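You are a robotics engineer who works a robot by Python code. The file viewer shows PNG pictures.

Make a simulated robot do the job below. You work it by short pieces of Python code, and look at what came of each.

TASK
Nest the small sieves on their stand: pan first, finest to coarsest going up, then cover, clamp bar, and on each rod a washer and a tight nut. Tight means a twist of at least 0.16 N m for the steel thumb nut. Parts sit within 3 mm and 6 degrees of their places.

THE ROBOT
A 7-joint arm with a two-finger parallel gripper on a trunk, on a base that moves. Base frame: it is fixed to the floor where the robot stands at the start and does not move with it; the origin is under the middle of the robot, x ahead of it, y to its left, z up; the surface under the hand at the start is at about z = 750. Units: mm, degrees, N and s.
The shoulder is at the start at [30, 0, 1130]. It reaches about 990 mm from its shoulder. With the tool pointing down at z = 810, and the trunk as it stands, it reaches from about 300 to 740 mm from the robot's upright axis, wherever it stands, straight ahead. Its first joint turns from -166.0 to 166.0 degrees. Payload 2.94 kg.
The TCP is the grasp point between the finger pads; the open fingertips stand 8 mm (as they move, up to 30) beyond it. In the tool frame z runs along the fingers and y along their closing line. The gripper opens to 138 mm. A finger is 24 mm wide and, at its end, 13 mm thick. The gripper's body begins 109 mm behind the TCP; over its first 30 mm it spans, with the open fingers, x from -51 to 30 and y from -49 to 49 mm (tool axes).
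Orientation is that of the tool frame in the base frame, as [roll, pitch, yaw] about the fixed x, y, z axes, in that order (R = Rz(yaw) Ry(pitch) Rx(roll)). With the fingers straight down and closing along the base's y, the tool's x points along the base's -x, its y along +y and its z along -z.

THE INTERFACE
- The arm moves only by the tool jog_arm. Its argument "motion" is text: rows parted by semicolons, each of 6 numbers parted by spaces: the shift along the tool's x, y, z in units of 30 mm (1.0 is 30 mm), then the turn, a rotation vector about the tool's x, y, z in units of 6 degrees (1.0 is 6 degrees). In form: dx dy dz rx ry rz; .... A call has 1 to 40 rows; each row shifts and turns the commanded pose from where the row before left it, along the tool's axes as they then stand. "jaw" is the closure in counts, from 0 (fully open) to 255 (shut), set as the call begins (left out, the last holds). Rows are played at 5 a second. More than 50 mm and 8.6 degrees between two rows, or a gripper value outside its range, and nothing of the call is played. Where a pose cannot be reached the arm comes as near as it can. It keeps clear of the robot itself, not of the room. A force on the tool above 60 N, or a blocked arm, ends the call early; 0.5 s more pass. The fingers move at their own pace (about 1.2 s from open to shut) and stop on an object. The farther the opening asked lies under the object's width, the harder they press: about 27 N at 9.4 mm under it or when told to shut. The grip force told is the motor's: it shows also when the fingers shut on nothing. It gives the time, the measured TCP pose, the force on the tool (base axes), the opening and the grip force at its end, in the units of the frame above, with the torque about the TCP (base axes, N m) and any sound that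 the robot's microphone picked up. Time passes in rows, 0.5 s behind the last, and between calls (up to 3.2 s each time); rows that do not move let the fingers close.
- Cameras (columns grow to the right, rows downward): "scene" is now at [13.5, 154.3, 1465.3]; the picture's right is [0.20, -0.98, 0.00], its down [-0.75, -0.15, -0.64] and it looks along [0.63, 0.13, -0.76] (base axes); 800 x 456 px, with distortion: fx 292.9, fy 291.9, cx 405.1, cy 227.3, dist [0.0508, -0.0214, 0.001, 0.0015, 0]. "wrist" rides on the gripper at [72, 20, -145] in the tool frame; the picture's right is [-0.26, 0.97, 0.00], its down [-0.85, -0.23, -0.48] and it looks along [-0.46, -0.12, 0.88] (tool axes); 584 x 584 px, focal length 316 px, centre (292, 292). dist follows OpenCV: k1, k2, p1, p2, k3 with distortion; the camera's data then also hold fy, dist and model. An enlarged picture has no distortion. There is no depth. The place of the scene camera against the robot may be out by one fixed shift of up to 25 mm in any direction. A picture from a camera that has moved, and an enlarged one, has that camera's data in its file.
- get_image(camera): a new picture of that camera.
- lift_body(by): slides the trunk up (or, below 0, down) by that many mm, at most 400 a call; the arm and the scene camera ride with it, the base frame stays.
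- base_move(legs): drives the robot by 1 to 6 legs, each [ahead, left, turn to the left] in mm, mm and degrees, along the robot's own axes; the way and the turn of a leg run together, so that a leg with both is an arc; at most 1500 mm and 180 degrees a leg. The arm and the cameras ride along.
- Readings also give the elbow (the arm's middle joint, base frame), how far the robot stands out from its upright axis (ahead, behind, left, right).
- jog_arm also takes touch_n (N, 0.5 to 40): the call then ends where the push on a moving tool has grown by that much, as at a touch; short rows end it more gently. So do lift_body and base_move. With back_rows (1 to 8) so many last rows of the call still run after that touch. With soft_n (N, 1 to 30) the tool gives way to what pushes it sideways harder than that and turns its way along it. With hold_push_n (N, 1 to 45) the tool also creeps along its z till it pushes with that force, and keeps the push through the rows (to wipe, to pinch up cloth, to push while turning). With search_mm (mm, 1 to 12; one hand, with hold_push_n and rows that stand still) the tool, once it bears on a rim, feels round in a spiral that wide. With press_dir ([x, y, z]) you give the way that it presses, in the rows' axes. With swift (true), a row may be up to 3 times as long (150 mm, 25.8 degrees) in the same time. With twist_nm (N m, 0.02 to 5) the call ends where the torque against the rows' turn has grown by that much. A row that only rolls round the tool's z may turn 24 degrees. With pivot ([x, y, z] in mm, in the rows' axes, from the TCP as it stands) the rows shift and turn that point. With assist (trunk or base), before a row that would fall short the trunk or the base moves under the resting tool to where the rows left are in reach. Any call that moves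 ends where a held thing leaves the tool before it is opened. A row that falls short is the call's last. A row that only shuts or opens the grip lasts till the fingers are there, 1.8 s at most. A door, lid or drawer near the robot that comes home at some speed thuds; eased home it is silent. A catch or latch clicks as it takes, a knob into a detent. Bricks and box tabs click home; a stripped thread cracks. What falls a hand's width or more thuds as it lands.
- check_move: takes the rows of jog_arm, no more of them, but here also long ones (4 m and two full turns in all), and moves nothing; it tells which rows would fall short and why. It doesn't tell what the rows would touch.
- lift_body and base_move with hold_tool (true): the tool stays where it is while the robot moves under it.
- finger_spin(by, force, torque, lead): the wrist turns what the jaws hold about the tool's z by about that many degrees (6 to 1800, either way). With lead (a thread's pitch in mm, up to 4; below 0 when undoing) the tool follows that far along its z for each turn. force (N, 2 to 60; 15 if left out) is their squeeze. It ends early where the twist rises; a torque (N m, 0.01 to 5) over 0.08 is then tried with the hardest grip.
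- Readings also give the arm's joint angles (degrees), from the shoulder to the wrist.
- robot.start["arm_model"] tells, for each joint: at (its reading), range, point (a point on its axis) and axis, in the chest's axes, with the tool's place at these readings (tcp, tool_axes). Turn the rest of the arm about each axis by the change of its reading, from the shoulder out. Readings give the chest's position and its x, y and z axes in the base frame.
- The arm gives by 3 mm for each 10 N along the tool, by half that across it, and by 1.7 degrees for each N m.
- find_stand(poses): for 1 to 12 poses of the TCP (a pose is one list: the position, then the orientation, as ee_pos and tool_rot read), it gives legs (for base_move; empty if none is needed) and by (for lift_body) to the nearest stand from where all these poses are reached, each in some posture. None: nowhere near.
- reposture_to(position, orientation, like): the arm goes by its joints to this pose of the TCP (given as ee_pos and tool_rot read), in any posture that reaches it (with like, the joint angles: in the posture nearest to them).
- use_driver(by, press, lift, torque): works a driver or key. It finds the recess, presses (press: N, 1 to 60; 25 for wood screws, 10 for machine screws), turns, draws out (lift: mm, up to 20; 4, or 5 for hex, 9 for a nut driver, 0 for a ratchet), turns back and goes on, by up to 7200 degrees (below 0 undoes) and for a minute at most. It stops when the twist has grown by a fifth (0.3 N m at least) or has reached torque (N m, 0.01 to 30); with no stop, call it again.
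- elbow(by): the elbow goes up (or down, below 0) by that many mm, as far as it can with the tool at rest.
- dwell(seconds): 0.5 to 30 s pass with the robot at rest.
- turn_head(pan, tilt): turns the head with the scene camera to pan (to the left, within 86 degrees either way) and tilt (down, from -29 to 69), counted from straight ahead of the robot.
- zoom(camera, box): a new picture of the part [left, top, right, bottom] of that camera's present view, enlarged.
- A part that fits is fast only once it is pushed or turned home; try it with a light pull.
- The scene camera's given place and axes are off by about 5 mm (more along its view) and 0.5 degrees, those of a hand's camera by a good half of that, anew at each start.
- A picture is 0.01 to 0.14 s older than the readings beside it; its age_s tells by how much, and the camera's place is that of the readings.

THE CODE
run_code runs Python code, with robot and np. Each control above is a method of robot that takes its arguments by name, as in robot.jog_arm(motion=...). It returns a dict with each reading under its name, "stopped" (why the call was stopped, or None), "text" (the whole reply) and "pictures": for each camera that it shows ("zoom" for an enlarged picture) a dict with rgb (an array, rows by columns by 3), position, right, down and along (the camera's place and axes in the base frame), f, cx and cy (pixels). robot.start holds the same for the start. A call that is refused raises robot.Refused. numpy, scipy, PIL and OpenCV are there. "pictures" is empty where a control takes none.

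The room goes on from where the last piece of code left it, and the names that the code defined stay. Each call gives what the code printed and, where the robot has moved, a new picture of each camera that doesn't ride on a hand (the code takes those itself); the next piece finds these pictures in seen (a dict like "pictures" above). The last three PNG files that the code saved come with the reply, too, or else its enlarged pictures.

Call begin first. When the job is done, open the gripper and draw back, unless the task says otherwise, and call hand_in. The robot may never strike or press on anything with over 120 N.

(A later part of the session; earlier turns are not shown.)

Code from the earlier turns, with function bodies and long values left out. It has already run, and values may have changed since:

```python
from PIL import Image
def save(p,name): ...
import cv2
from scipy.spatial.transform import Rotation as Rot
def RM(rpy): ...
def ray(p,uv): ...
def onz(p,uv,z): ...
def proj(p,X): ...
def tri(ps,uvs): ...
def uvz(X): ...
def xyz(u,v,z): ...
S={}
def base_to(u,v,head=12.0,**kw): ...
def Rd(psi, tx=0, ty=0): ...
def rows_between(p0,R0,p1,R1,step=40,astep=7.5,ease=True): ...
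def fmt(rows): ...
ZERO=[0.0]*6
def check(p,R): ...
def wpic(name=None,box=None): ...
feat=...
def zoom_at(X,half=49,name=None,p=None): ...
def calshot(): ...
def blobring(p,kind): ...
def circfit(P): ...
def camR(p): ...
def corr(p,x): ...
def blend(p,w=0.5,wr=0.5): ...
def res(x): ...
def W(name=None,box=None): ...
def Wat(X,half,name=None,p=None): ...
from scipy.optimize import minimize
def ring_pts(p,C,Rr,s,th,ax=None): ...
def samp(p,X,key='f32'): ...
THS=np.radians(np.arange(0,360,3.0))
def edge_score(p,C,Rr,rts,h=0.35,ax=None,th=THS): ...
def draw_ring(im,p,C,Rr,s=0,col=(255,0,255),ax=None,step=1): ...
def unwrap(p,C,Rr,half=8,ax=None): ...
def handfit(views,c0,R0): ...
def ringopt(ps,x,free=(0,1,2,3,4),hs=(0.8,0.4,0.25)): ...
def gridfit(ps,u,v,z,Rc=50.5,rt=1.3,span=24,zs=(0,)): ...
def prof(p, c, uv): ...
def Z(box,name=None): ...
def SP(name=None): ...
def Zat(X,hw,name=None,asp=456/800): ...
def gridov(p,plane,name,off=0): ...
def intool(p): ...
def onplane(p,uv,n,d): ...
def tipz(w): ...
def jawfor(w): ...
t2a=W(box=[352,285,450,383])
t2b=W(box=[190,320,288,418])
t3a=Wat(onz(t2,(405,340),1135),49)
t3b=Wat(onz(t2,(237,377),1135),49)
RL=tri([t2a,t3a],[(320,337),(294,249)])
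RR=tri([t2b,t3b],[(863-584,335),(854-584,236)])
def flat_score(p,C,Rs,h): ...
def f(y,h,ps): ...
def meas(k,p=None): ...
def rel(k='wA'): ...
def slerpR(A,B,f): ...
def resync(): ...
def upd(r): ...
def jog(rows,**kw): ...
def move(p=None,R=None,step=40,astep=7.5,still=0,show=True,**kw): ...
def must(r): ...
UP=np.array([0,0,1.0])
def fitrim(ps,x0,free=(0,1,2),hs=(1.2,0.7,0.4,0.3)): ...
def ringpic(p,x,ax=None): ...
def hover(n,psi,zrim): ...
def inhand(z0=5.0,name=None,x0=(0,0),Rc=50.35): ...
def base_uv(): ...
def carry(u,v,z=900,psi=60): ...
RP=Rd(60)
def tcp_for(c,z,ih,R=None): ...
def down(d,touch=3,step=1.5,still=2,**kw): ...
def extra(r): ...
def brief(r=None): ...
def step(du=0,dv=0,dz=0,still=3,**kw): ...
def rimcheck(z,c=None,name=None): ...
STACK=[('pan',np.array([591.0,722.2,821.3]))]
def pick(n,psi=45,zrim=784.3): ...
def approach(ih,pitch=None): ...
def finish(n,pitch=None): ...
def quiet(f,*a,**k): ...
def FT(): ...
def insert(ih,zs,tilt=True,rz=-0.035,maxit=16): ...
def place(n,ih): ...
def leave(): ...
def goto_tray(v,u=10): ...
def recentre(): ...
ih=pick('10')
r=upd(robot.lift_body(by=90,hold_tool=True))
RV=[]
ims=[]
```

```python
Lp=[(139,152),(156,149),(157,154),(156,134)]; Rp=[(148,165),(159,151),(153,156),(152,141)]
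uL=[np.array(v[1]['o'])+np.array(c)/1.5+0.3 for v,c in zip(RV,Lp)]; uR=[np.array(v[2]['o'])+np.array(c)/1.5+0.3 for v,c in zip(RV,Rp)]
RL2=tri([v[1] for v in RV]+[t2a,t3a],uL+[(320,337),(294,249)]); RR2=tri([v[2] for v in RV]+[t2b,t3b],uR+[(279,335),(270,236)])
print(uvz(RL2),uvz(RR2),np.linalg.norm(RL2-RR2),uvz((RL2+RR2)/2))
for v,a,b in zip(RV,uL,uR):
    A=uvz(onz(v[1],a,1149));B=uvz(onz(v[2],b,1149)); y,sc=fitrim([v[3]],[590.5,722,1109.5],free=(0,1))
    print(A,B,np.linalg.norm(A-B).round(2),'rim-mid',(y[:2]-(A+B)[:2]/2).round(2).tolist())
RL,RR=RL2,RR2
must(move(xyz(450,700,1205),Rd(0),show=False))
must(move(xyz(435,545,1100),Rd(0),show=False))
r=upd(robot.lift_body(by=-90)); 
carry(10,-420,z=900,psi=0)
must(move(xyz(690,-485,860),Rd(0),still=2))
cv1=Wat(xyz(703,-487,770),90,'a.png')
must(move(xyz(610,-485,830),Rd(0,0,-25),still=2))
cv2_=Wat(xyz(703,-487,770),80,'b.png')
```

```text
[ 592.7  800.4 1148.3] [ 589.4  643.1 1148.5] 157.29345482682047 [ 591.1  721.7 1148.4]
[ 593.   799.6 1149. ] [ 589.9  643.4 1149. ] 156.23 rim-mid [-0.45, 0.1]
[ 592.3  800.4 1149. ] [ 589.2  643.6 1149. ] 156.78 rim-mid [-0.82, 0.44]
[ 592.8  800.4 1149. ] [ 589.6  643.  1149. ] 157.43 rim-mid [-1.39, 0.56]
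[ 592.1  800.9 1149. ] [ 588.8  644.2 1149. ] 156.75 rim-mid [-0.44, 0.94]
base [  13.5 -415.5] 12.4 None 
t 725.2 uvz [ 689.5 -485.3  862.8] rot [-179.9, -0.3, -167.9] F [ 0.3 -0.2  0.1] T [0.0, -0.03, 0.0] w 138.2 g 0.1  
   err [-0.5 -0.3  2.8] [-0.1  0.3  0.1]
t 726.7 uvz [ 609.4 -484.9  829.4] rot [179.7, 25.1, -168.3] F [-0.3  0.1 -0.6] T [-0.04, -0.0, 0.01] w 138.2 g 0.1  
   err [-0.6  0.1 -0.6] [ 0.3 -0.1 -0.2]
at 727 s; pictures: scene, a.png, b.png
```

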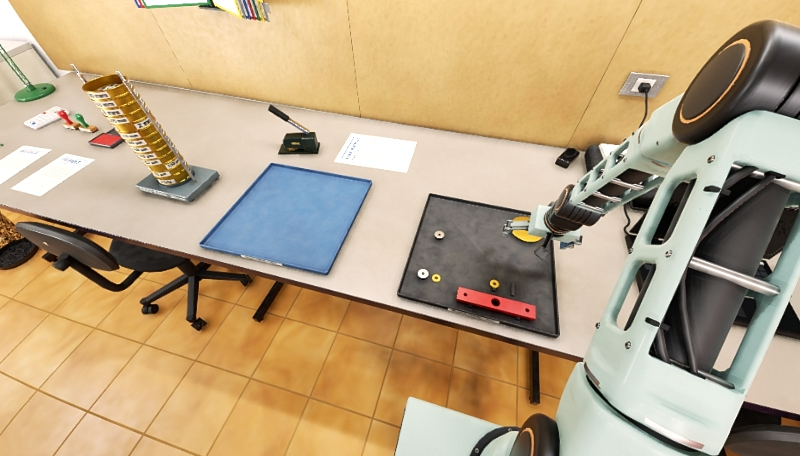

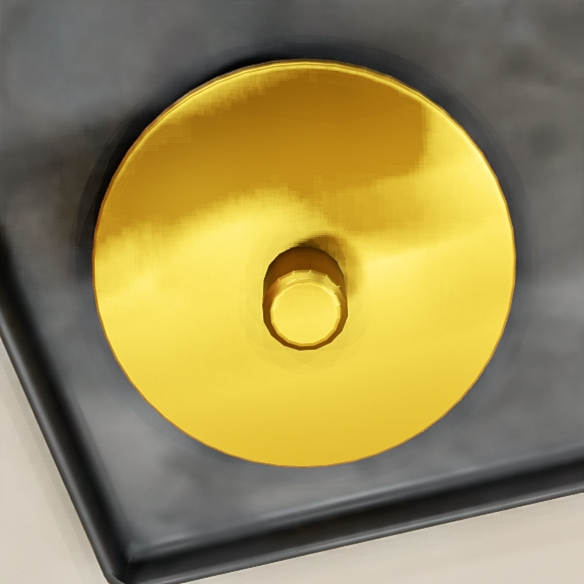

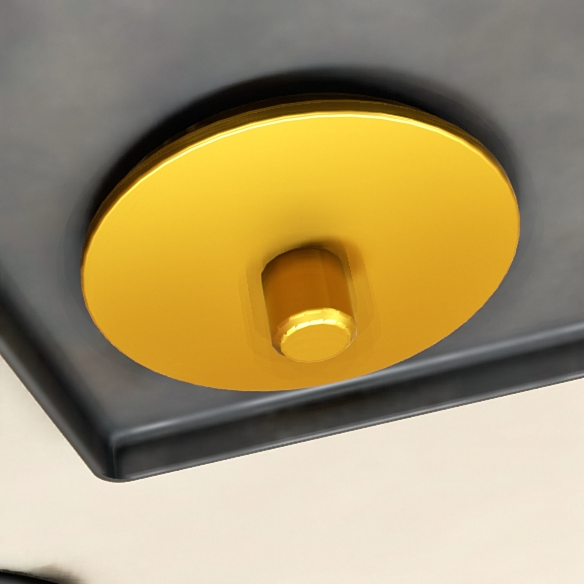

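```python
KT=tri([cv1,cv2_],[(305,313),(316,342)]); print('knob top',uvz(KT))
def discfit(ps,x0,free=(0,1,2,3),hs=(1.5,0.8,0.4,0.25),th=THS):
    x=np.array(x0,float); free=list(free)
    for h in hs:
        def f(y):
            z=x.copy(); z[free]=y; return -sum(edge_score(p,xyz(*z[:3]),z[3],[0],h,th=th) for p in ps)/len(ps)
        y0=x[free]; s=minimize(f,y0,method='Nelder-Mead',options=dict(initial_simplex=np.vstack([y0,y0+np.eye(len(free))*h]),xatol=0.01,fatol=0.001)); x[free]=s.x
    return x,-s.fun
k=uvz(KT); CV,sc=discfit([cv1,cv2_],[k[0],k[1],763,52]); print(CV.round(2).tolist(),sc)
print('knob dia',np.linalg.norm(onz(cv1,(262,313),k[2]-2)-onz(cv1,(348,308),k[2]-2)))
ims=[]
for p in (cv1,cv2_):
    im=p['rgb'].copy(); draw_ring(im,p,xyz(*CV[:3]),CV[3],step=3); ims.append(im)
Image.fromarray(np.hstack(ims)).resize((876,438)).save('a.png')
```

```text
knob top [ 703.2 -484.2  784.7]
[703.38, -484.02, 764.28, 51.77] 9.79222583770752
knob dia 19.868739585345192
at 727 s; pictures: a.png
```

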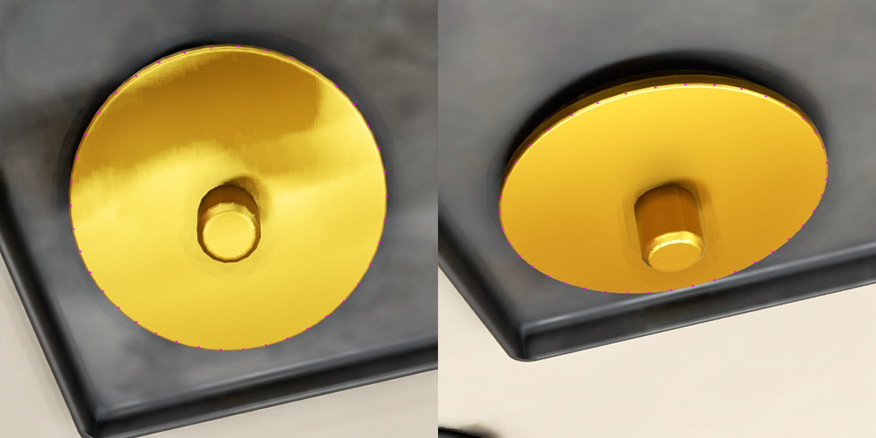

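```python
must(move(xyz(680,-484,860),Rd(20),show=False))
must(move(xyz(CV[0],CV[1],835),Rd(45),jaw=jawfor(44),still=3,show=False))
must(move(xyz(CV[0],CV[1],798),Rd(45),touch_n=4,step=5,still=2))
jog([ZERO]*2,jaw=jawfor(25)); jog([ZERO]*4,jaw=jawfor(5)); brief()
def inhand_disc(z0=33.5,name=None):
    p=intool(W(box=[180,135,400,355]))
    def sc(y,h):
        ax=np.array([np.tan(np.radians(y[3])),np.tan(np.radians(y[4])),1.0])
        return -edge_score(p,np.array(y[:3]),51.77,[0],h,ax=ax)
    best=None
    for dz in (-2,0,2):
        y=np.array([0,0,z0+dz,0,0.])
        for h in (1.2,0.6,0.3):
            s=minimize(sc,y,args=(h,),method='Nelder-Mead',options=dict(initial_simplex=np.vstack([y,y+np.eye(5)*h]),xatol=0.01,fatol=0.002)); y=s.x
        if best is None or s.fun<best[0]: best=(s.fun,y)
    y=best[1]; ax=np.array([np.tan(np.radians(y[3])),np.tan(np.radians(y[4])),1.0])
    im=p['rgb'].copy(); draw_ring(im,p,y[:3],51.77,step=2,ax=ax)
    if name: Image.fromarray(im).save(name)
    print('in hand',y.round(2).tolist(),round(-best[0],1)); return y,im
inhand_disc()
must(move(S['cp']+UP*10,step=5,show=False))
must(move(S['cp']+UP*70,still=3))
ih,_=inhand_disc(name='a.png')
```

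```text
t 732.5 uvz [ 704.2 -484.4  798.9] rot [-179.8, 0.1, -123.2] F [ 0.   0.  -0.4] T [0.04, -0.02, 0.02] w 43.7 g 0.0  
   err [ 0.8 -0.4  0.9] [-0.1 -0.2 -0.2]
t 734.9 uvz [ 704.2 -484.3  798.8] rot [-179.9, 0.1, -123.2] F [0.1 0.  0.1] T [0.02, 0.03, 0.01] w 19.2 g 26.5  
in hand [0.57, 0.06, 34.35, 0.23, -0.64] 9.7
t 737.1 uvz [ 704.3 -484.2  877.8] rot [-179.9, 0.1, -123.2] F [-0.1 -0.3 -1.5] T [-0.05, -0.04, 0.0] w 19.2 g 26.4  
   err [ 0.6  0.2 -0.2] [ 0.  -0.  -0.1]
in hand [0.53, 0.1, 34.08, 0.57, -1.0] 9.5
at 737 s; pictures: scene, a.png
```

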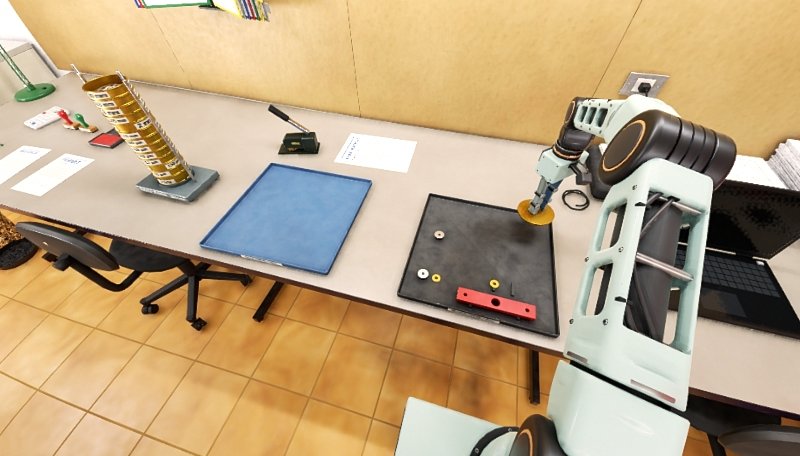

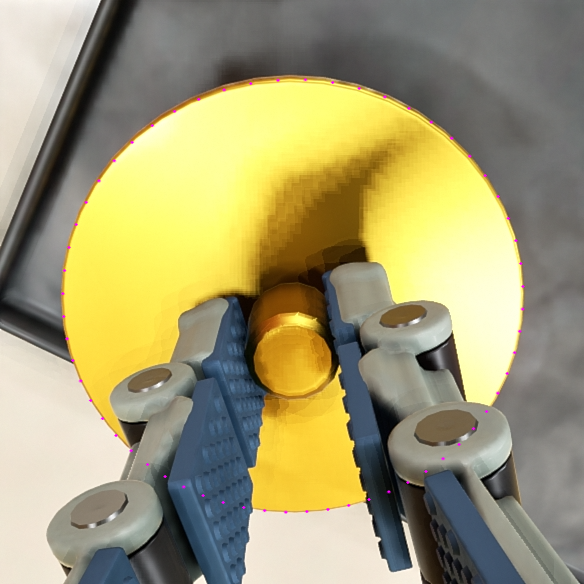

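```python
carry(10,485,z=1000)
r=upd(robot.lift_body(by=90))
top=np.array([590.4,722.1]); zs=1147.8
must(move(xyz(440,600,1205),RP,step=30,show=False))
must(move(xyz(460,722,1205),RP,step=30,show=False))
must(move(tcp_for(top,1205,ih),RP,step=20,show=False))
must(move(tcp_for(top,zs+14,ih),RP,step=6,still=2))
ih,_=inhand_disc(name='a.png')
ok=insert(ih,zs,tilt=False,rz=-0.042); print(ok)
inhand_disc(name='a.png');
```

```text
base [  8.4 480.2] 12.0 None 
t 758.1 uvz [ 590.7  722.1 1161.5] rot [-179.9, 0.2, -108.1] F [ 0.1  0.5 -1.8] T [0.0, 0.0, 0.0] w 19.2 g 26.3  
   err [-0.  -0.4 -0.3] [ 0.1 -0.2 -0.1]
in hand [0.5, 0.0, 35.06, -0.39, -1.7] 8.7
  h 5.9 [592.1 722. ] F [-0.4 -0.3  0.1] T [-0.0, -0.01] tilt 
  h 4.9 [590.2 722.2] F [-0.5 -0.4 -0.2] T [0.03, -0.01] tilt 
  h 2.3 [591.2 722.5] F [-0.2 -0.4  0. ] T [-0.02, 0.0] tilt 
  h 0.9 [592.5 722.7] F [-0.5 -0.3 -0.1] T [-0.02, 0.0] tilt 
  h -1.3 [590.5 720.7] F [-0.3  0.   0. ] T [0.02, -0.02] tilt 
  h -1.5 [590.6 720.8] F [0.2 0.1 3.8] T [0.01, 0.04] tilt 
True
in hand [0.46, -0.09, 35.09, -0.32, -1.39] 8.5
at 768 s; pictures: scene, a.png
```

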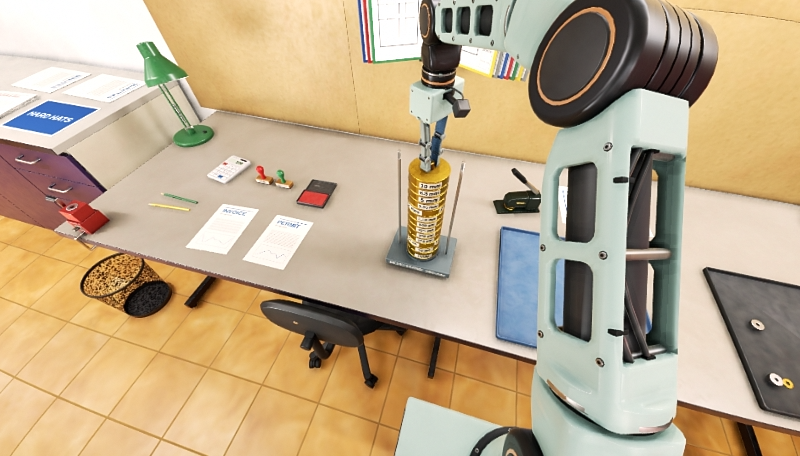

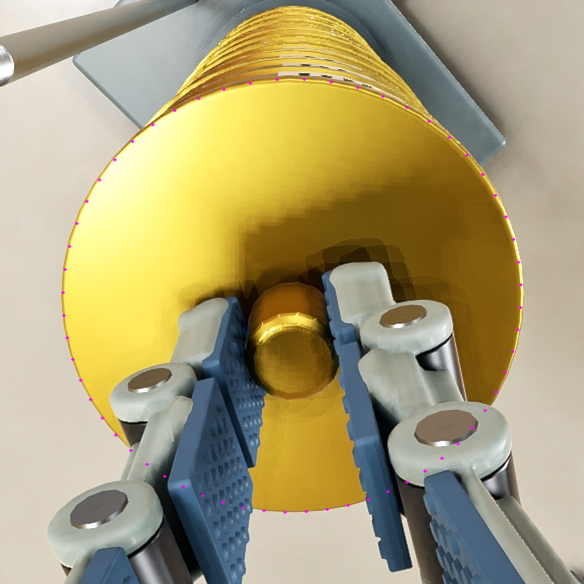

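```python
jog([ZERO]*8,hold_push_n=10); brief()
jog([ZERO]*4,jaw=jawfor(40)); resync()
must(move(S['cp']+UP*60,RP,step=15,still=2,show=False))
jog([ZERO]*2,jaw=0)
p=Wat(xyz(590,722,1113),105); y,sc=discfit([p],[590.5,722,1113,51.77],free=(0,1,2)); print(y.round(2).tolist(),sc); COV=y
im=p['rgb'].copy(); draw_ring(im,p,xyz(*y[:3]),y[3],step=3); Image.fromarray(im).save('a.png')
Zat(xyz(590,722,1100),55,'b.png');
```

```text
t 770.1 uvz [ 590.5  720.7 1146.3] rot [-179.9, 0.4, -108.0] F [0.3 0.5 7.2] T [0.0, 0.07, -0.03] w 19.2 g 26.9  
[591.61, 722.17, 1111.54, 51.77] 9.15241813659668
at 775 s; pictures: scene, a.png, b.png
```

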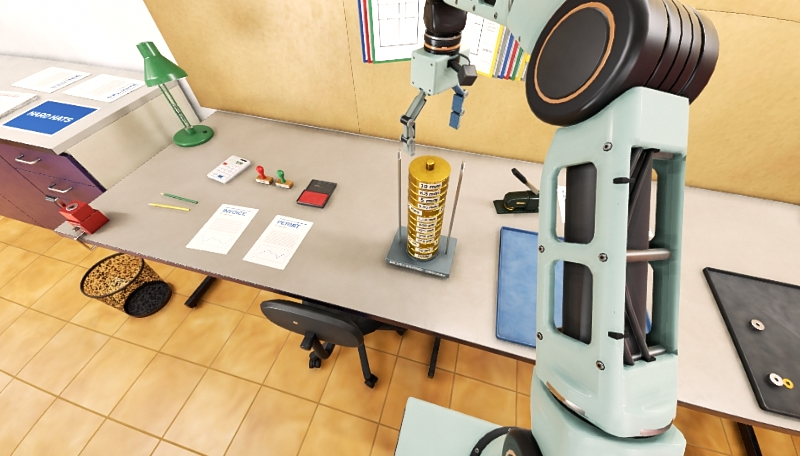

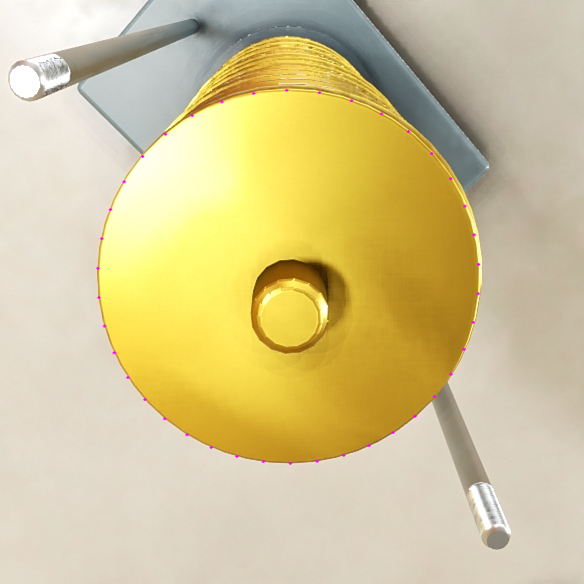

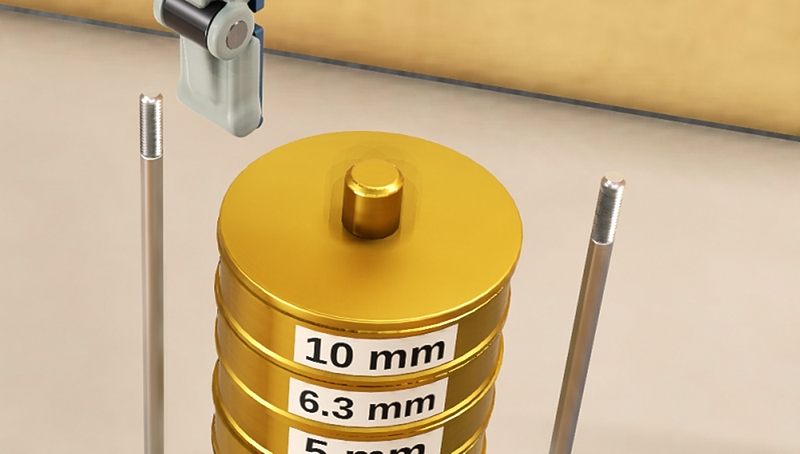

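```python
must(move(xyz(450,700,1205),RP,show=False))
must(move(xyz(435,545,1100),RP,show=False))
r=upd(robot.lift_body(by=-90)); 
carry(-30,-400,z=900,psi=60)
must(move(xyz(414,-406,840),Rd(90),still=2))
bp1=W(box=[140,40,440,340]); save(bp1,'a.png'); bf1=W()
must(move(xyz(400,-406,840),Rd(0),still=2))
bp2=W(box=[130,90,450,410]); save(bp2,'b.png'); bf2=W()
```

```text
base [ -21.2 -398.8] 12.5 None 
t 791.0 uvz [ 415.6 -406.8  839.9] rot [-179.9, -0.2, -78.0] F [-0.2 -0.2  0. ] T [-0.01, 0.01, 0.02] w 138.1 g 0.0  
   err [ 1.6 -0.8 -0.1] [-0.2 -0.1  0. ]
t 794.5 uvz [ 398.1 -404.5  839. ] rot [-179.8, -0.1, -168.0] F [-0.6  0.1 -0.1] T [-0.0, -0.02, 0.0] w 138.1 g 0.0  
   err [-1.9  1.5 -1. ] [-0.2  0.1  0. ]
at 795 s; pictures: scene, a.png, b.png
```

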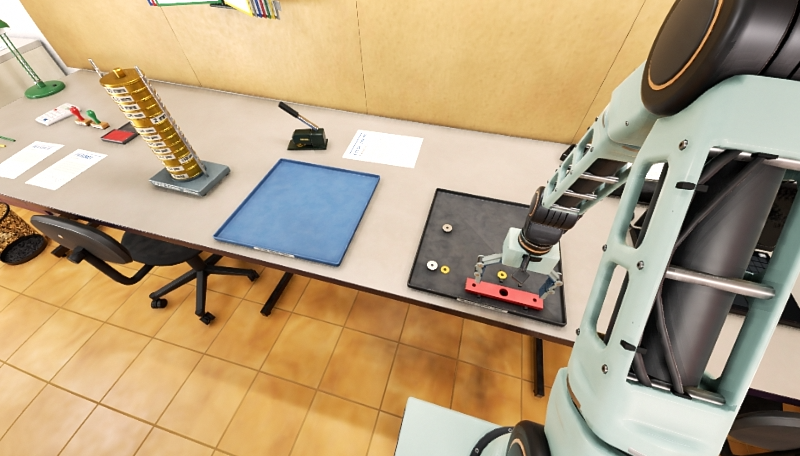

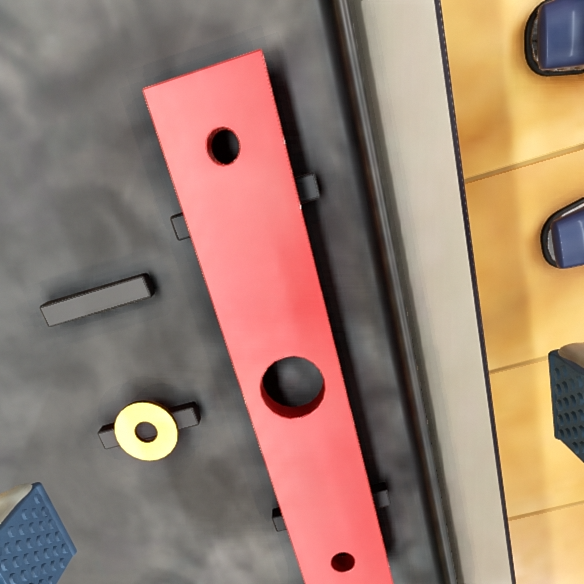

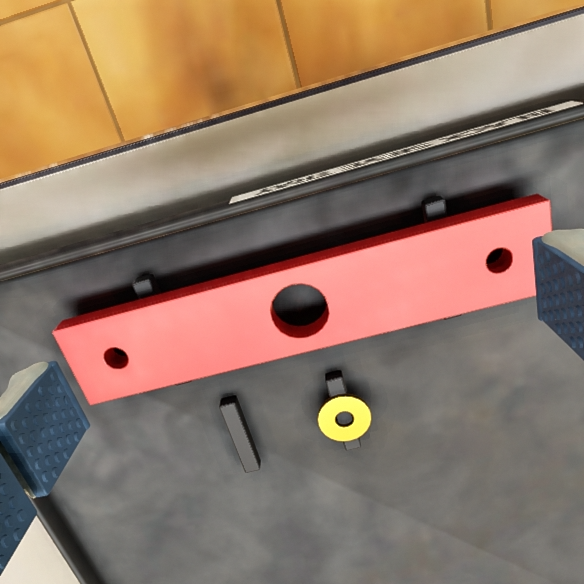

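```python
BH={}
for n,a,b,rr in [('R',(223,146),(117,358),5),('M',(292,386),(300,310),12),('L',(343,562),(499,260),5)]:
    X=uvz(tri([bp1,bp2],[a,b])); y,sc=discfit([bp1,bp2],[*X,rr],hs=(0.5,0.3,0.2)); BH[n]=y; print(n,X,y.round(2).tolist(),round(sc,1))
zt=np.mean([y[2] for y in BH.values()])
print('corners',uvz(onz(bp1,(143,89),zt)),uvz(onz(bp1,(262,49),zt)),uvz(onz(bp2,(550,201),zt)),uvz(onz(bp2,(53,332),zt)),uvz(onz(bp2,(91,404),zt)))
for z in (758,760,762,764): print(z,uvz(onz(bp2,(540,194),z)),uvz(onz(bp2,(61,321),z)))
for z in (760,764,768): print('tray rim',z,uvz(onz(bp1,(368,200),z)),uvz(onz(bp2,(300,196),z)))
print(np.linalg.norm(BH['L'][:2]-BH['R'][:2]))
```

```text
R [ 414.8 -485.1  771.3] [414.58, -485.04, 772.21, 4.85] 8.9
M [ 415.1 -407.1  769.9] [414.68, -407.0, 772.53, 11.38] 8.1
L [ 414.9 -329.   771.9] [414.84, -329.23, 772.51, 4.86] 8.7
corners [ 432.6 -504.6  772.4] [ 396.8 -504.5  772.4] [ 397.1 -309.6  772.4] [ 396.4 -504.7  772.4] [ 431.5 -504.5  772.4]
758 [ 398.  -307.9  758. ] [ 397.2 -507.2  758. ]
760 [ 397.4 -308.6  760. ] [ 396.6 -506.1  760. ]
762 [ 396.8 -309.3  762. ] [ 396.  -505.1  762. ]
764 [ 396.2 -310.   764. ] [ 395.4 -504.   764. ]
tray rim 760 [ 375.1 -458.   760. ] [ 373.9 -396.1  760. ]
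tray rim 764 [ 375.5 -458.3  764. ] [ 373.1 -395.9  764. ]
tray rim 768 [ 375.9 -458.6  768. ] [ 372.3 -395.7  768. ]
155.80732279774455
at 795 s; pictures: none, as the robot has not moved
```

```python
bc=(BH['L'][:2]+BH['R'][:2])/2; byaw=np.degrees(np.arctan2(-(BH['L'][0]-BH['R'][0]),BH['L'][1]-BH['R'][1])); print(bc,byaw)
RB=Rd(90+byaw)
must(move(xyz(bc[0],bc[1],825),RB,jaw=jawfor(48),still=3,show=False))
must(move(xyz(bc[0],bc[1],794),RB,touch_n=4,step=5,still=2))
save(W(box=[170,70,430,380]),'a.png')
```

```text
[ 414.7 -407.1] -0.09562870035765539
t 800.0 uvz [ 415.1 -406.2  794.2] rot [-179.7, 0.1, -77.9] F [ 0.2 -0.1  0. ] T [0.0, 0.02, 0.04] w 47.9 g 0.1  
   err [0.4 1.  0.2] [ 0.1 -0.3  0.2]
at 800 s; pictures: scene, a.png
```

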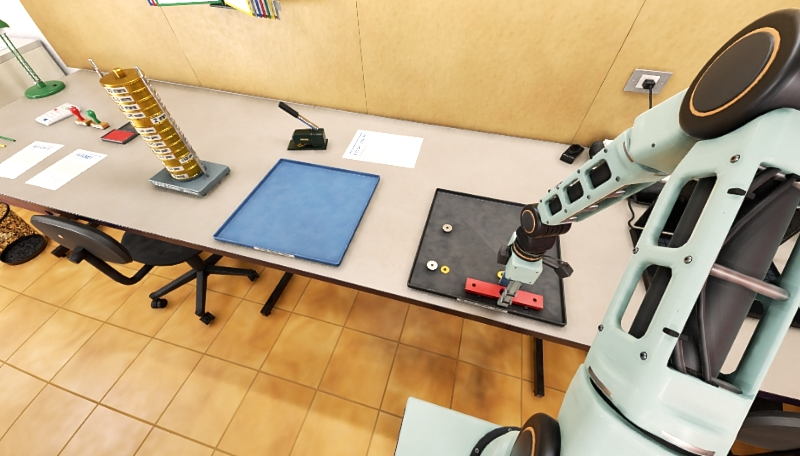

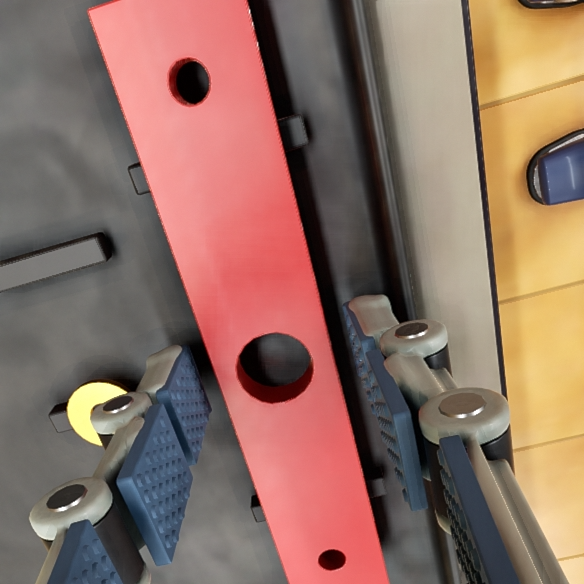

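```python
def tdisc(p,x0,r,hs=(0.6,0.3,0.2),free=(0,1),th=THS):
    # circle in the tool frame, level
    x=np.array([*x0,r],float); free=list(free)
    for h in hs:
        def f(y):
            z=x.copy(); z[free]=y; return -edge_score(p,z[:3],z[3],[0],h,th=th)
        y0=x[free]; s=minimize(f,y0,method='Nelder-Mead',options=dict(initial_simplex=np.vstack([y0,y0+np.eye(len(free))*h]),xatol=0.005,fatol=0.001)); x[free]=s.x
    return x,-s.fun
def Tat(Xt,half=49):
    q=intool(W()); c=proj(q,Xt); l=int(np.clip(c[0]-half,0,584-2*half)); t=int(np.clip(c[1]-half,0,584-2*half))
    p=W(box=[l,t,l+2*half,t+2*half]); return p,intool(p)
def bar_inhand(z=21.7,name=None):
    out=[];ims=[]
    for x,r in ((78,4.9),(0,11.4),(-78,4.9)):
        p,q=Tat([x,0,z])
        g=max(((edge_score(q,np.array([x+dx,dy,z]),r,[0],0.5),x+dx,dy) for dx in np.arange(-3,3.1,0.5) for dy in np.arange(-2,2.1,0.5)))
        y,sc=tdisc(q,[g[1],g[2],z],r,free=(0,1,3)); out.append(y); print(y.round(2).tolist(),round(sc,1),end=' ; ')
        im=q['rgb'].copy(); draw_ring(im,q,y[:3],y[3],step=5,col=(0,255,255)); ims.append(im[142:442,142:442])
    print()
    if name: Image.fromarray(np.hstack(ims)).save(name)
    return out
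jog([ZERO]*2,jaw=jawfor(40)); jog([ZERO]*4,jaw=jawfor(15)); brief()
hb0=bar_inhand()
must(move(S['cp']+UP*8,step=4,show=False))
must(move(S['cp']+UP*70,step=25,still=3))
hb=bar_inhand(name='a.png')
```

```text
t 802.2 uvz [ 415.2 -406.1  794.2] rot [-179.7, 0.1, -77.9] F [-0.1  0.2  0.2] T [0.01, 0.01, 0.04] w 35.8 g 26.9  
[78.17, 0.18, 21.7, 5.16] 10.8 ; [0.03, -0.12, 21.7, 11.6] 10.4 ; [-77.68, -0.47, 21.7, 4.97] 11.1 ; 
t 804.8 uvz [ 415.5 -406.4  872.4] rot [-179.7, 0.1, -77.9] F [ 0.2  0.2 -1.5] T [0.0, 0.0, 0.0] w 35.8 g 27.1  
   err [0.5 0.7 0.5] [ 0.1 -0.2  0.1]
[78.16, 0.17, 21.7, 5.18] 11.2 ; [-0.03, -0.29, 21.7, 11.66] 9.5 ; [-77.68, -0.47, 21.7, 4.97] 11.6 ;
at 805 s; pictures: scene, a.png
```

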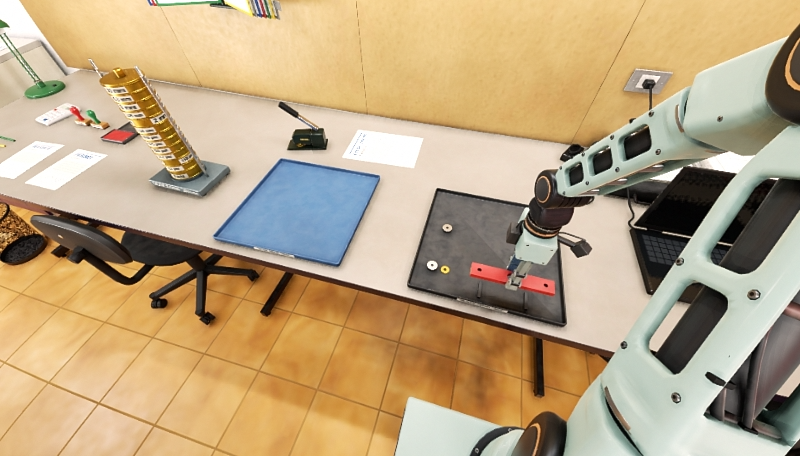

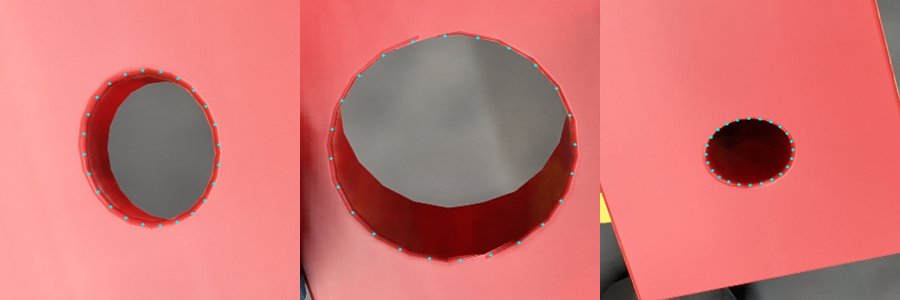

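```python
carry(10,485,z=1000,psi=89)
r=upd(robot.lift_body(by=90))
RB=Rd(89.03)
must(move(xyz(440,600,1215),RB,step=30,show=False))
must(move(xyz(470,722,1215),RB,step=30,show=False))
must(move(xyz(615,721.7,1215),RB,step=20,show=False))
must(move(xyz(618,721.7,1192),RB,step=8,still=3))
def rods_intool(name=None):
    ims=[];out=[]
    for X in (RR,RL):
        Xt=S['cR'].T@(X-S['cp']); p,q=Tat(Xt); uv=proj(q,Xt); im=q['rgb'].copy()
        cv2.drawMarker(im,(int(uv[0]),int(uv[1])),(0,0,255),cv2.MARKER_CROSS,8,1); ims.append(im[142:442,142:442]); out.append((Xt,q,p)); print(Xt,uv)
    if name: Image.fromarray(np.hstack(ims)).resize((1200,600),Image.BICUBIC).save(name)
    return out
ro=rods_intool('a.png'); save(W(),'w.png')
```

```text
base [ 11.3 485.8] 12.6 None 
t 824.0 uvz [ 618.4  721.6 1191.1] rot [-179.7, 0.1, -78.9] F [-0.2  0.4 -2.7] T [0.01, 0.02, -0.01] w 35.8 g 27.2  
   err [ 0.4 -0.1 -0.9] [ 0.1 -0.3  0.1]
[79.  27.5 43.2] [294.3 294.2]
[-78.3  26.7  43.5] [296.9 297.3]
at 824 s; pictures: scene, a.png, w.png
```

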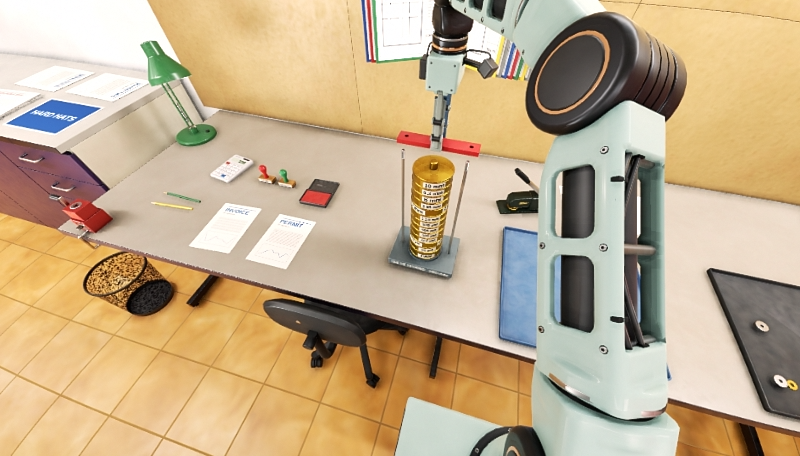

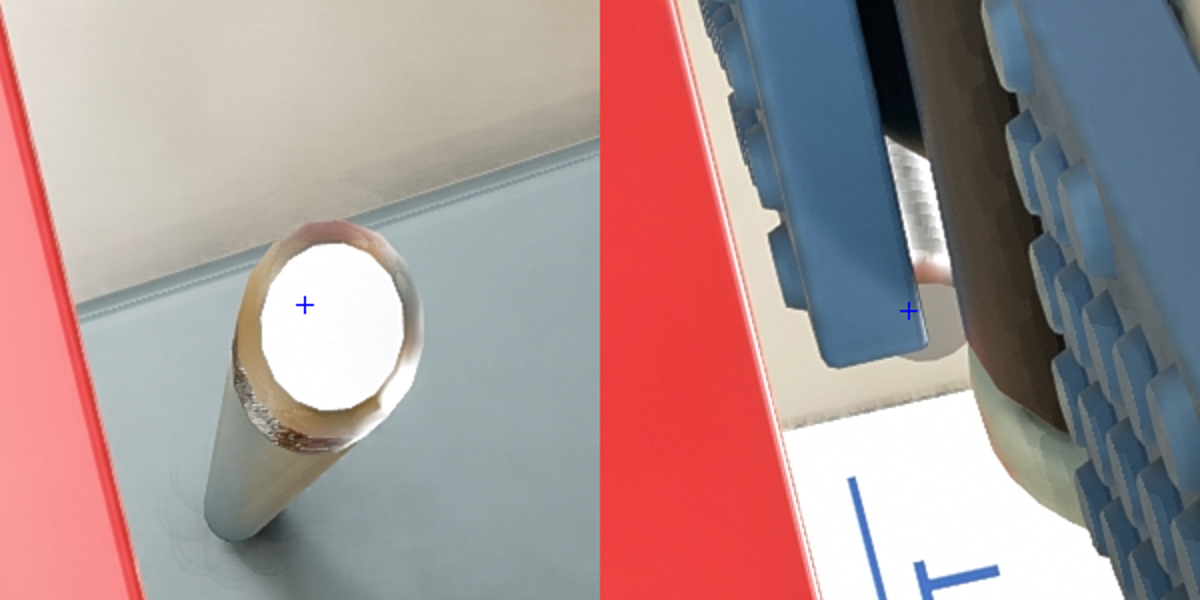

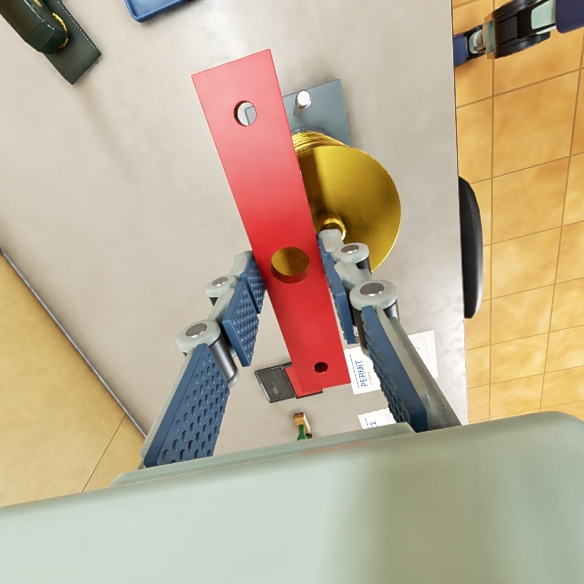

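```python
a=onz(ro[0][1],(308,305),43.0); b=onz(ro[1][1],(305.5,302.5),43.0); print(a,b,np.linalg.norm(a-b))
hR,hL=hb[0][:2],hb[2][:2]
yaw_err=np.degrees(np.arctan2((a-b)[1],(a-b)[0])-np.arctan2((hR-hL)[1],(hR-hL)[0])); print('yaw err',yaw_err)
d=(a+b)[:2]/2-(hR+hL)/2; print(d)
Rn=S['cR']@Rot.from_rotvec([0,0,yaw_err*0.7],degrees=True).as_matrix()
P=S['cp']+S['cR']@np.r_[d,0]; P[2]=1186
must(move(P,Rn,step=6,still=3))
p,q=Tat([78,0,30]); im=q['rgb'].copy()
zt=S['p'][2]-1148.5
draw_ring(im,q,np.r_[hR,zt],2.9,step=5,col=(0,0,255)); draw_ring(im,q,np.r_[hR,31.7],5,step=5,col=(0,255,255))
Image.fromarray(im[142:442,142:442]).resize((600,600),Image.BICUBIC).save('a.png')
```

```text
[78.  28.4 43. ] [-78.9  27.6  43. ] 156.911335883958
yaw err 0.05717142204067172
[-0.7 28.1]
t 826.1 uvz [ 591.   722.1 1186.7] rot [179.7, 0.0, -78.9] F [ 0.   0.2 -2. ] T [-0.01, -0.02, 0.01] w 35.8 g 26.7  
   err [ 1.1 -0.8  0.7] [-0.   0.4  0.1]
at 826 s; pictures: scene, a.png
```

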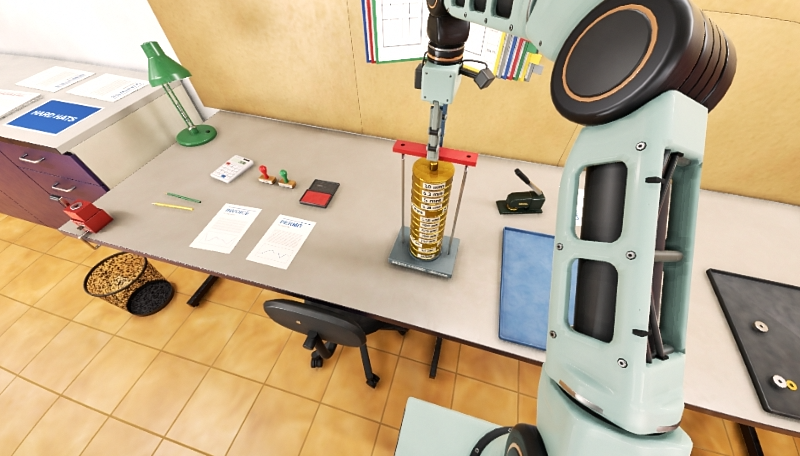

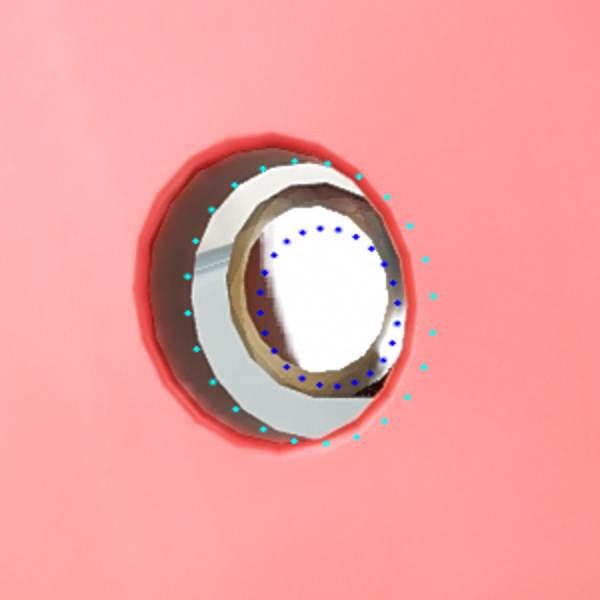

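```python
P=S['cp']+S['cR']@np.array([0.3,-0.3,0]); P[2]=1172
r=move(P,touch_n=3,step=1.2,still=3)
hb1=bar_inhand(name='a.png')
```

```text
t 829.3 uvz [ 591.2  722.6 1171.7] rot [179.7, 0.0, -78.9] F [-0.2  0.1 -2.1] T [-0.01, 0.0, 0.03] w 35.8 g 26.7  
   err [ 0.6  0.2 -0.3] [-0.   0.3  0.1]
[78.42, 0.22, 21.7, 5.03] 10.9 ; [0.15, -0.18, 21.7, 11.48] 9.5 ; [-77.62, -0.48, 21.7, 4.9] 11.3 ;
at 829 s; pictures: scene, a.png
```

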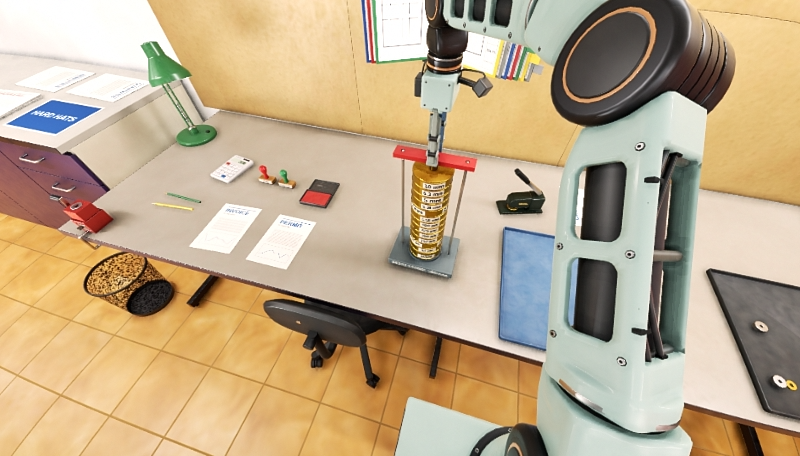

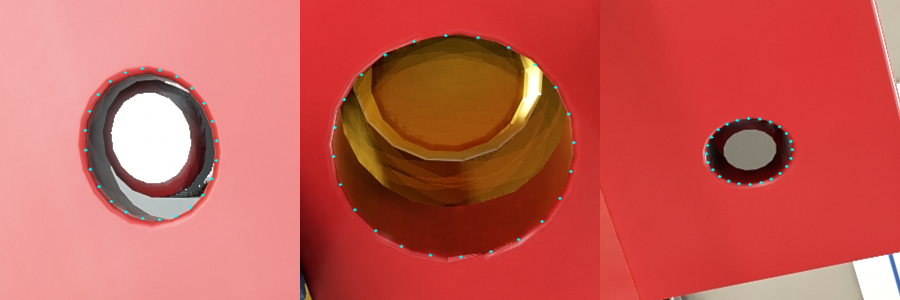

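```python
r=down(32,touch=3.5,step=1.5)
jog([ZERO]*3); brief()
save(W(box=[170,70,430,380]),'a.png')
```

```text
t 833.8 uvz [ 589.9  723.  1146.7] rot [179.9, 0.0, -78.8] F [ 0.6 -0.4  0. ] T [0.06, -0.03, 0.01] w 35.8 g 26.8 stopped in row 20: the force on the tool changed by as much as was asked 
   err [-0.8  0.5  6.8] [-0.   0.   0.2]
t 834.4 uvz [ 589.9  723.  1146.7] rot [179.9, 0.0, -78.8] F [-0.1  0.   0.2] T [0.05, -0.05, 0.01] w 35.8 g 26.3
at 834 s; pictures: scene, a.png
```

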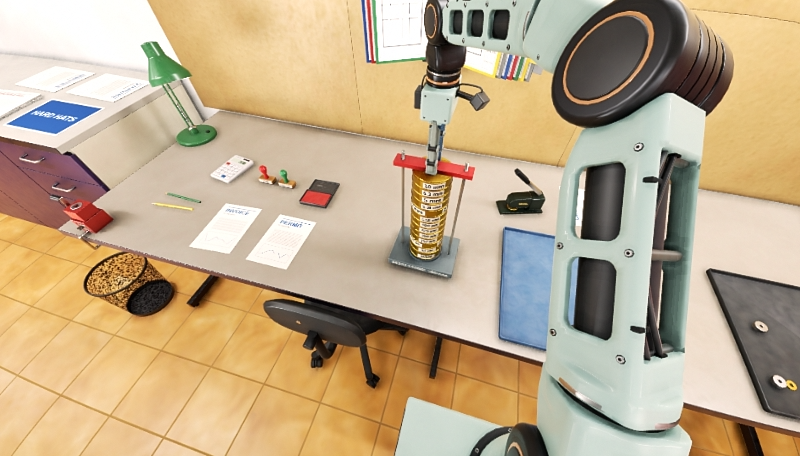

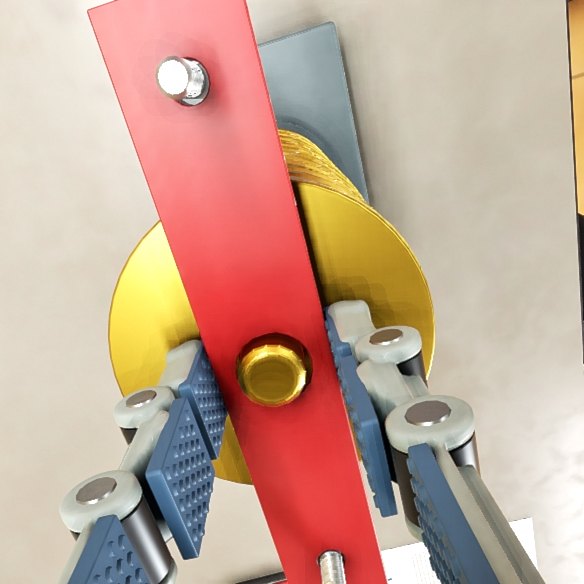

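```python
jog([ZERO]*8,hold_push_n=7); brief()
jog([ZERO]*4,jaw=jawfor(52)); resync(); brief()
hb2=bar_inhand()
must(move(S['cp']+UP*65,RB,step=15,still=2,show=False))
jog([ZERO]*2,jaw=0)
save(W(box=[170,60,430,360]),'a.png')
Zat(xyz(590,722,1110),55,'b.png');
```

```text
t 836.2 uvz [ 589.8  723.  1146.6] rot [-179.9, 0.1, -78.9] F [-0.4 -0.1  3.9] T [0.04, -0.15, -0.05] w 35.8 g 27.1  
t 837.8 uvz [ 590.4  722.1 1146.7] rot [-179.9, 0.1, -78.9] F [ 0.  -0.  -0.2] T [0.02, -0.02, 0.0] w 51.5 g 0.1  
[78.86, -0.49, 21.7, 5.7] 8.3 ; [-0.08, -0.1, 21.7, 11.77] 8.2 ; [-77.66, -0.53, 21.7, 4.9] 9.0 ;
at 841 s; pictures: scene, a.png, b.png
```

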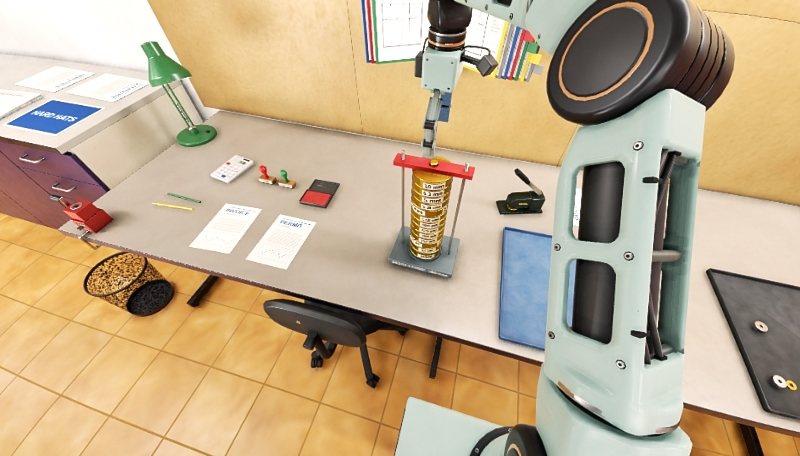

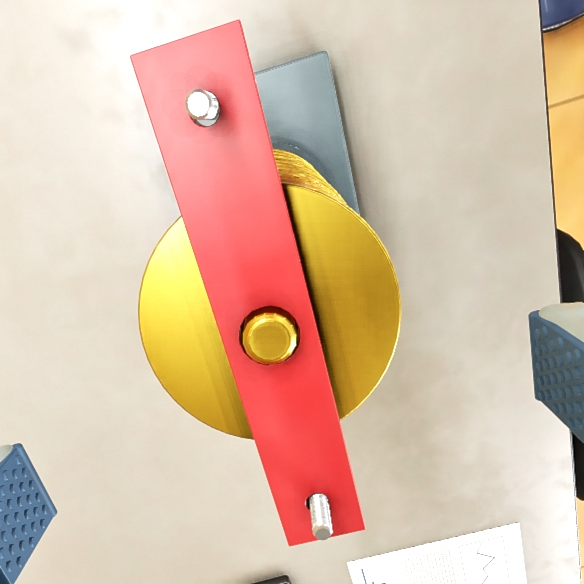

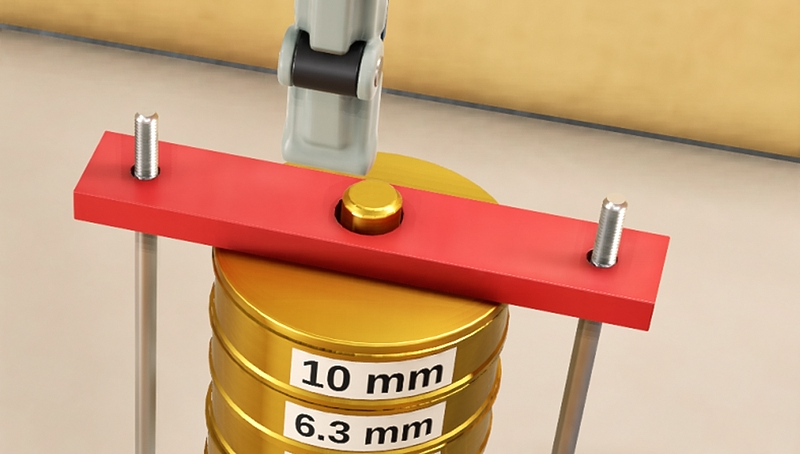

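```python
def from_stand_to_tray(v,psi,u=-10):
    must(move(xyz(450,700,S['cp'][2]),show=False))
    must(move(xyz(435,545,1100),show=False))
    upd(robot.lift_body(by=-90)); carry(u,v,z=900,psi=psi)
from_stand_to_tray(-380,0)
c=uvz(feat['wB'])
must(move(xyz(c[0],c[1],825),Rd(0),jaw=jawfor(36),still=4))
z,X,rr,sd=meas('wB'); print(uvz(X),rr,sd); save(z,'a.png')
y,sc=discfit([z],[*uvz(X),4.4],free=(0,1,3),hs=(0.4,0.2,0.12)); print(y.round(2).tolist(),sc)
```

```text
base [ -15.2 -365.1] 12.5 None 
t 858.8 uvz [ 475.3 -402.4  824.5] rot [-179.9, 0.1, -168.1] F [-0.1 -0.1 -0.3] T [0.0, 0.0, 0.0] w 36.4 g 0.0  
   err [ 0.7 -0.7 -0.5] [-0.1 -0.1 -0.1]
[ 475.3 -402.3  763.9] 11.83420158350927 0.047261059627083546
[475.29, -402.27, 763.86, 4.4] 12.247450828552246
at 859 s; pictures: scene, a.png
```

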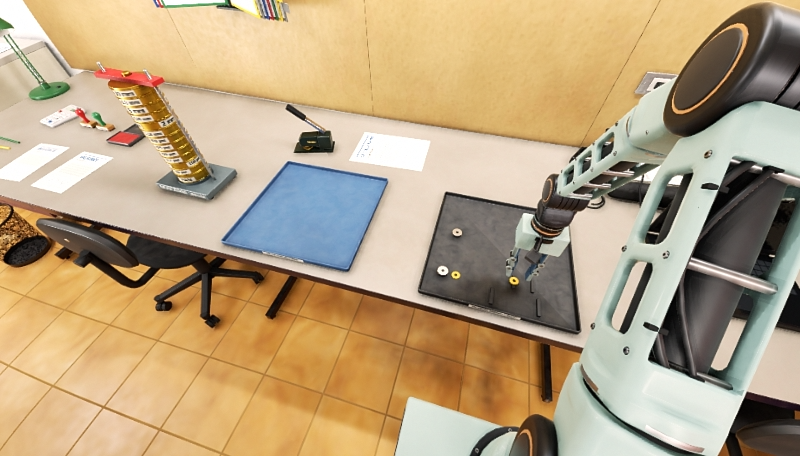

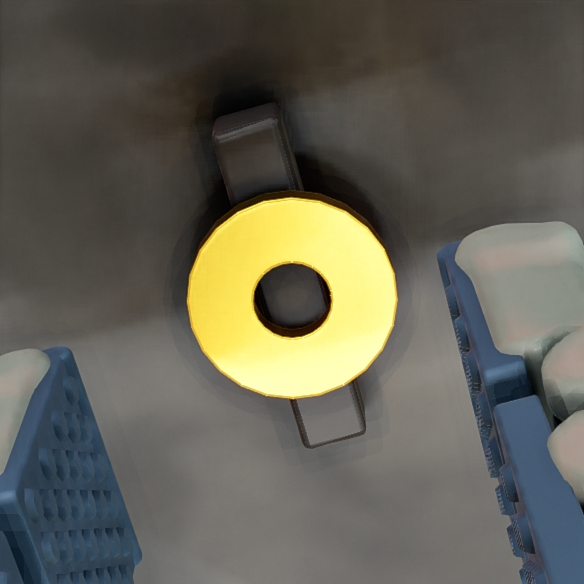

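```python
c=uvz(X)
must(move(xyz(c[0],c[1],794),Rd(0),step=10,show=False))
r=down(14,touch=2.5,step=1.0); jog([ZERO]*3); brief()
def wash_intool(z0,name=None,x0=(0,0)):
    p,q=Tat([x0[0],x0[1],z0])
    g=max(((edge_score(q,np.array([x0[0]+dx,x0[1]+dy,z0]),4.45,[0],0.4)+edge_score(q,np.array([x0[0]+dx,x0[1]+dy,z0]),11.9,[0],0.4),x0[0]+dx,x0[1]+dy) for dx in np.arange(-3,3.1,0.5) for dy in np.arange(-2,2.1,0.5)))
    def f(y,h):
        ax=np.array([np.tan(np.radians(y[3])),np.tan(np.radians(y[4])),1.0]) if len(y)>3 else None
        return -(edge_score(q,y[:3],4.45,[0],h,ax=ax)+edge_score(q,y[:3],11.9,[0],h,ax=ax))
    y=np.array([g[1],g[2],z0])
    for h in (0.4,0.2,0.12):
        s=minimize(f,y,args=(h,),method='Nelder-Mead',options=dict(initial_simplex=np.vstack([y,y+np.diag([h,h,4*h])]),xatol=0.005,fatol=0.001)); y=s.x
    t=np.r_[y,0,0]
    for h in (0.25,0.12):
        s2=minimize(f,t,args=(h,),method='Nelder-Mead',options=dict(initial_simplex=np.vstack([t,t+np.diag([h,h,4*h,2,2])]),xatol=0.005,fatol=0.001)); t=s2.x
    print('washer',y.round(2).tolist(),round(-s.fun,1),'tilted',t.round(2).tolist(),round(-s2.fun,1))
    im=q['rgb'].copy()
    for rr in (4.45,11.9): draw_ring(im,q,y,rr,step=5,col=(255,0,255))
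    if name: Image.fromarray(im).save(name)
    return y,t,q
y,t,q=wash_intool(S['p'][2]-763.9,'a.png')
```

```text
t 863.3 uvz [ 474.1 -402.5  782. ] rot [-179.9, 0.1, -168.0] F [-0.4 -0.3 -0.3] T [0.03, -0.01, -0.02] w 36.4 g 0.0 stopped in row 13: the force on the tool changed by as much as was asked 
   err [-1.8 -0.1  2.1] [-0.1 -0.1 -0. ]
t 864.0 uvz [ 474.  -402.4  782.1] rot [-179.9, 0.1, -168.0] F [ 0.4 -0.2  0. ] T [0.01, -0.01, 0.0] w 36.4 g 0.1  
washer [0.72, 0.71, 19.12] 24.5 tilted [0.72, 0.71, 19.12, 0.0, 0.0] 24.5
at 864 s; pictures: scene, a.png
```

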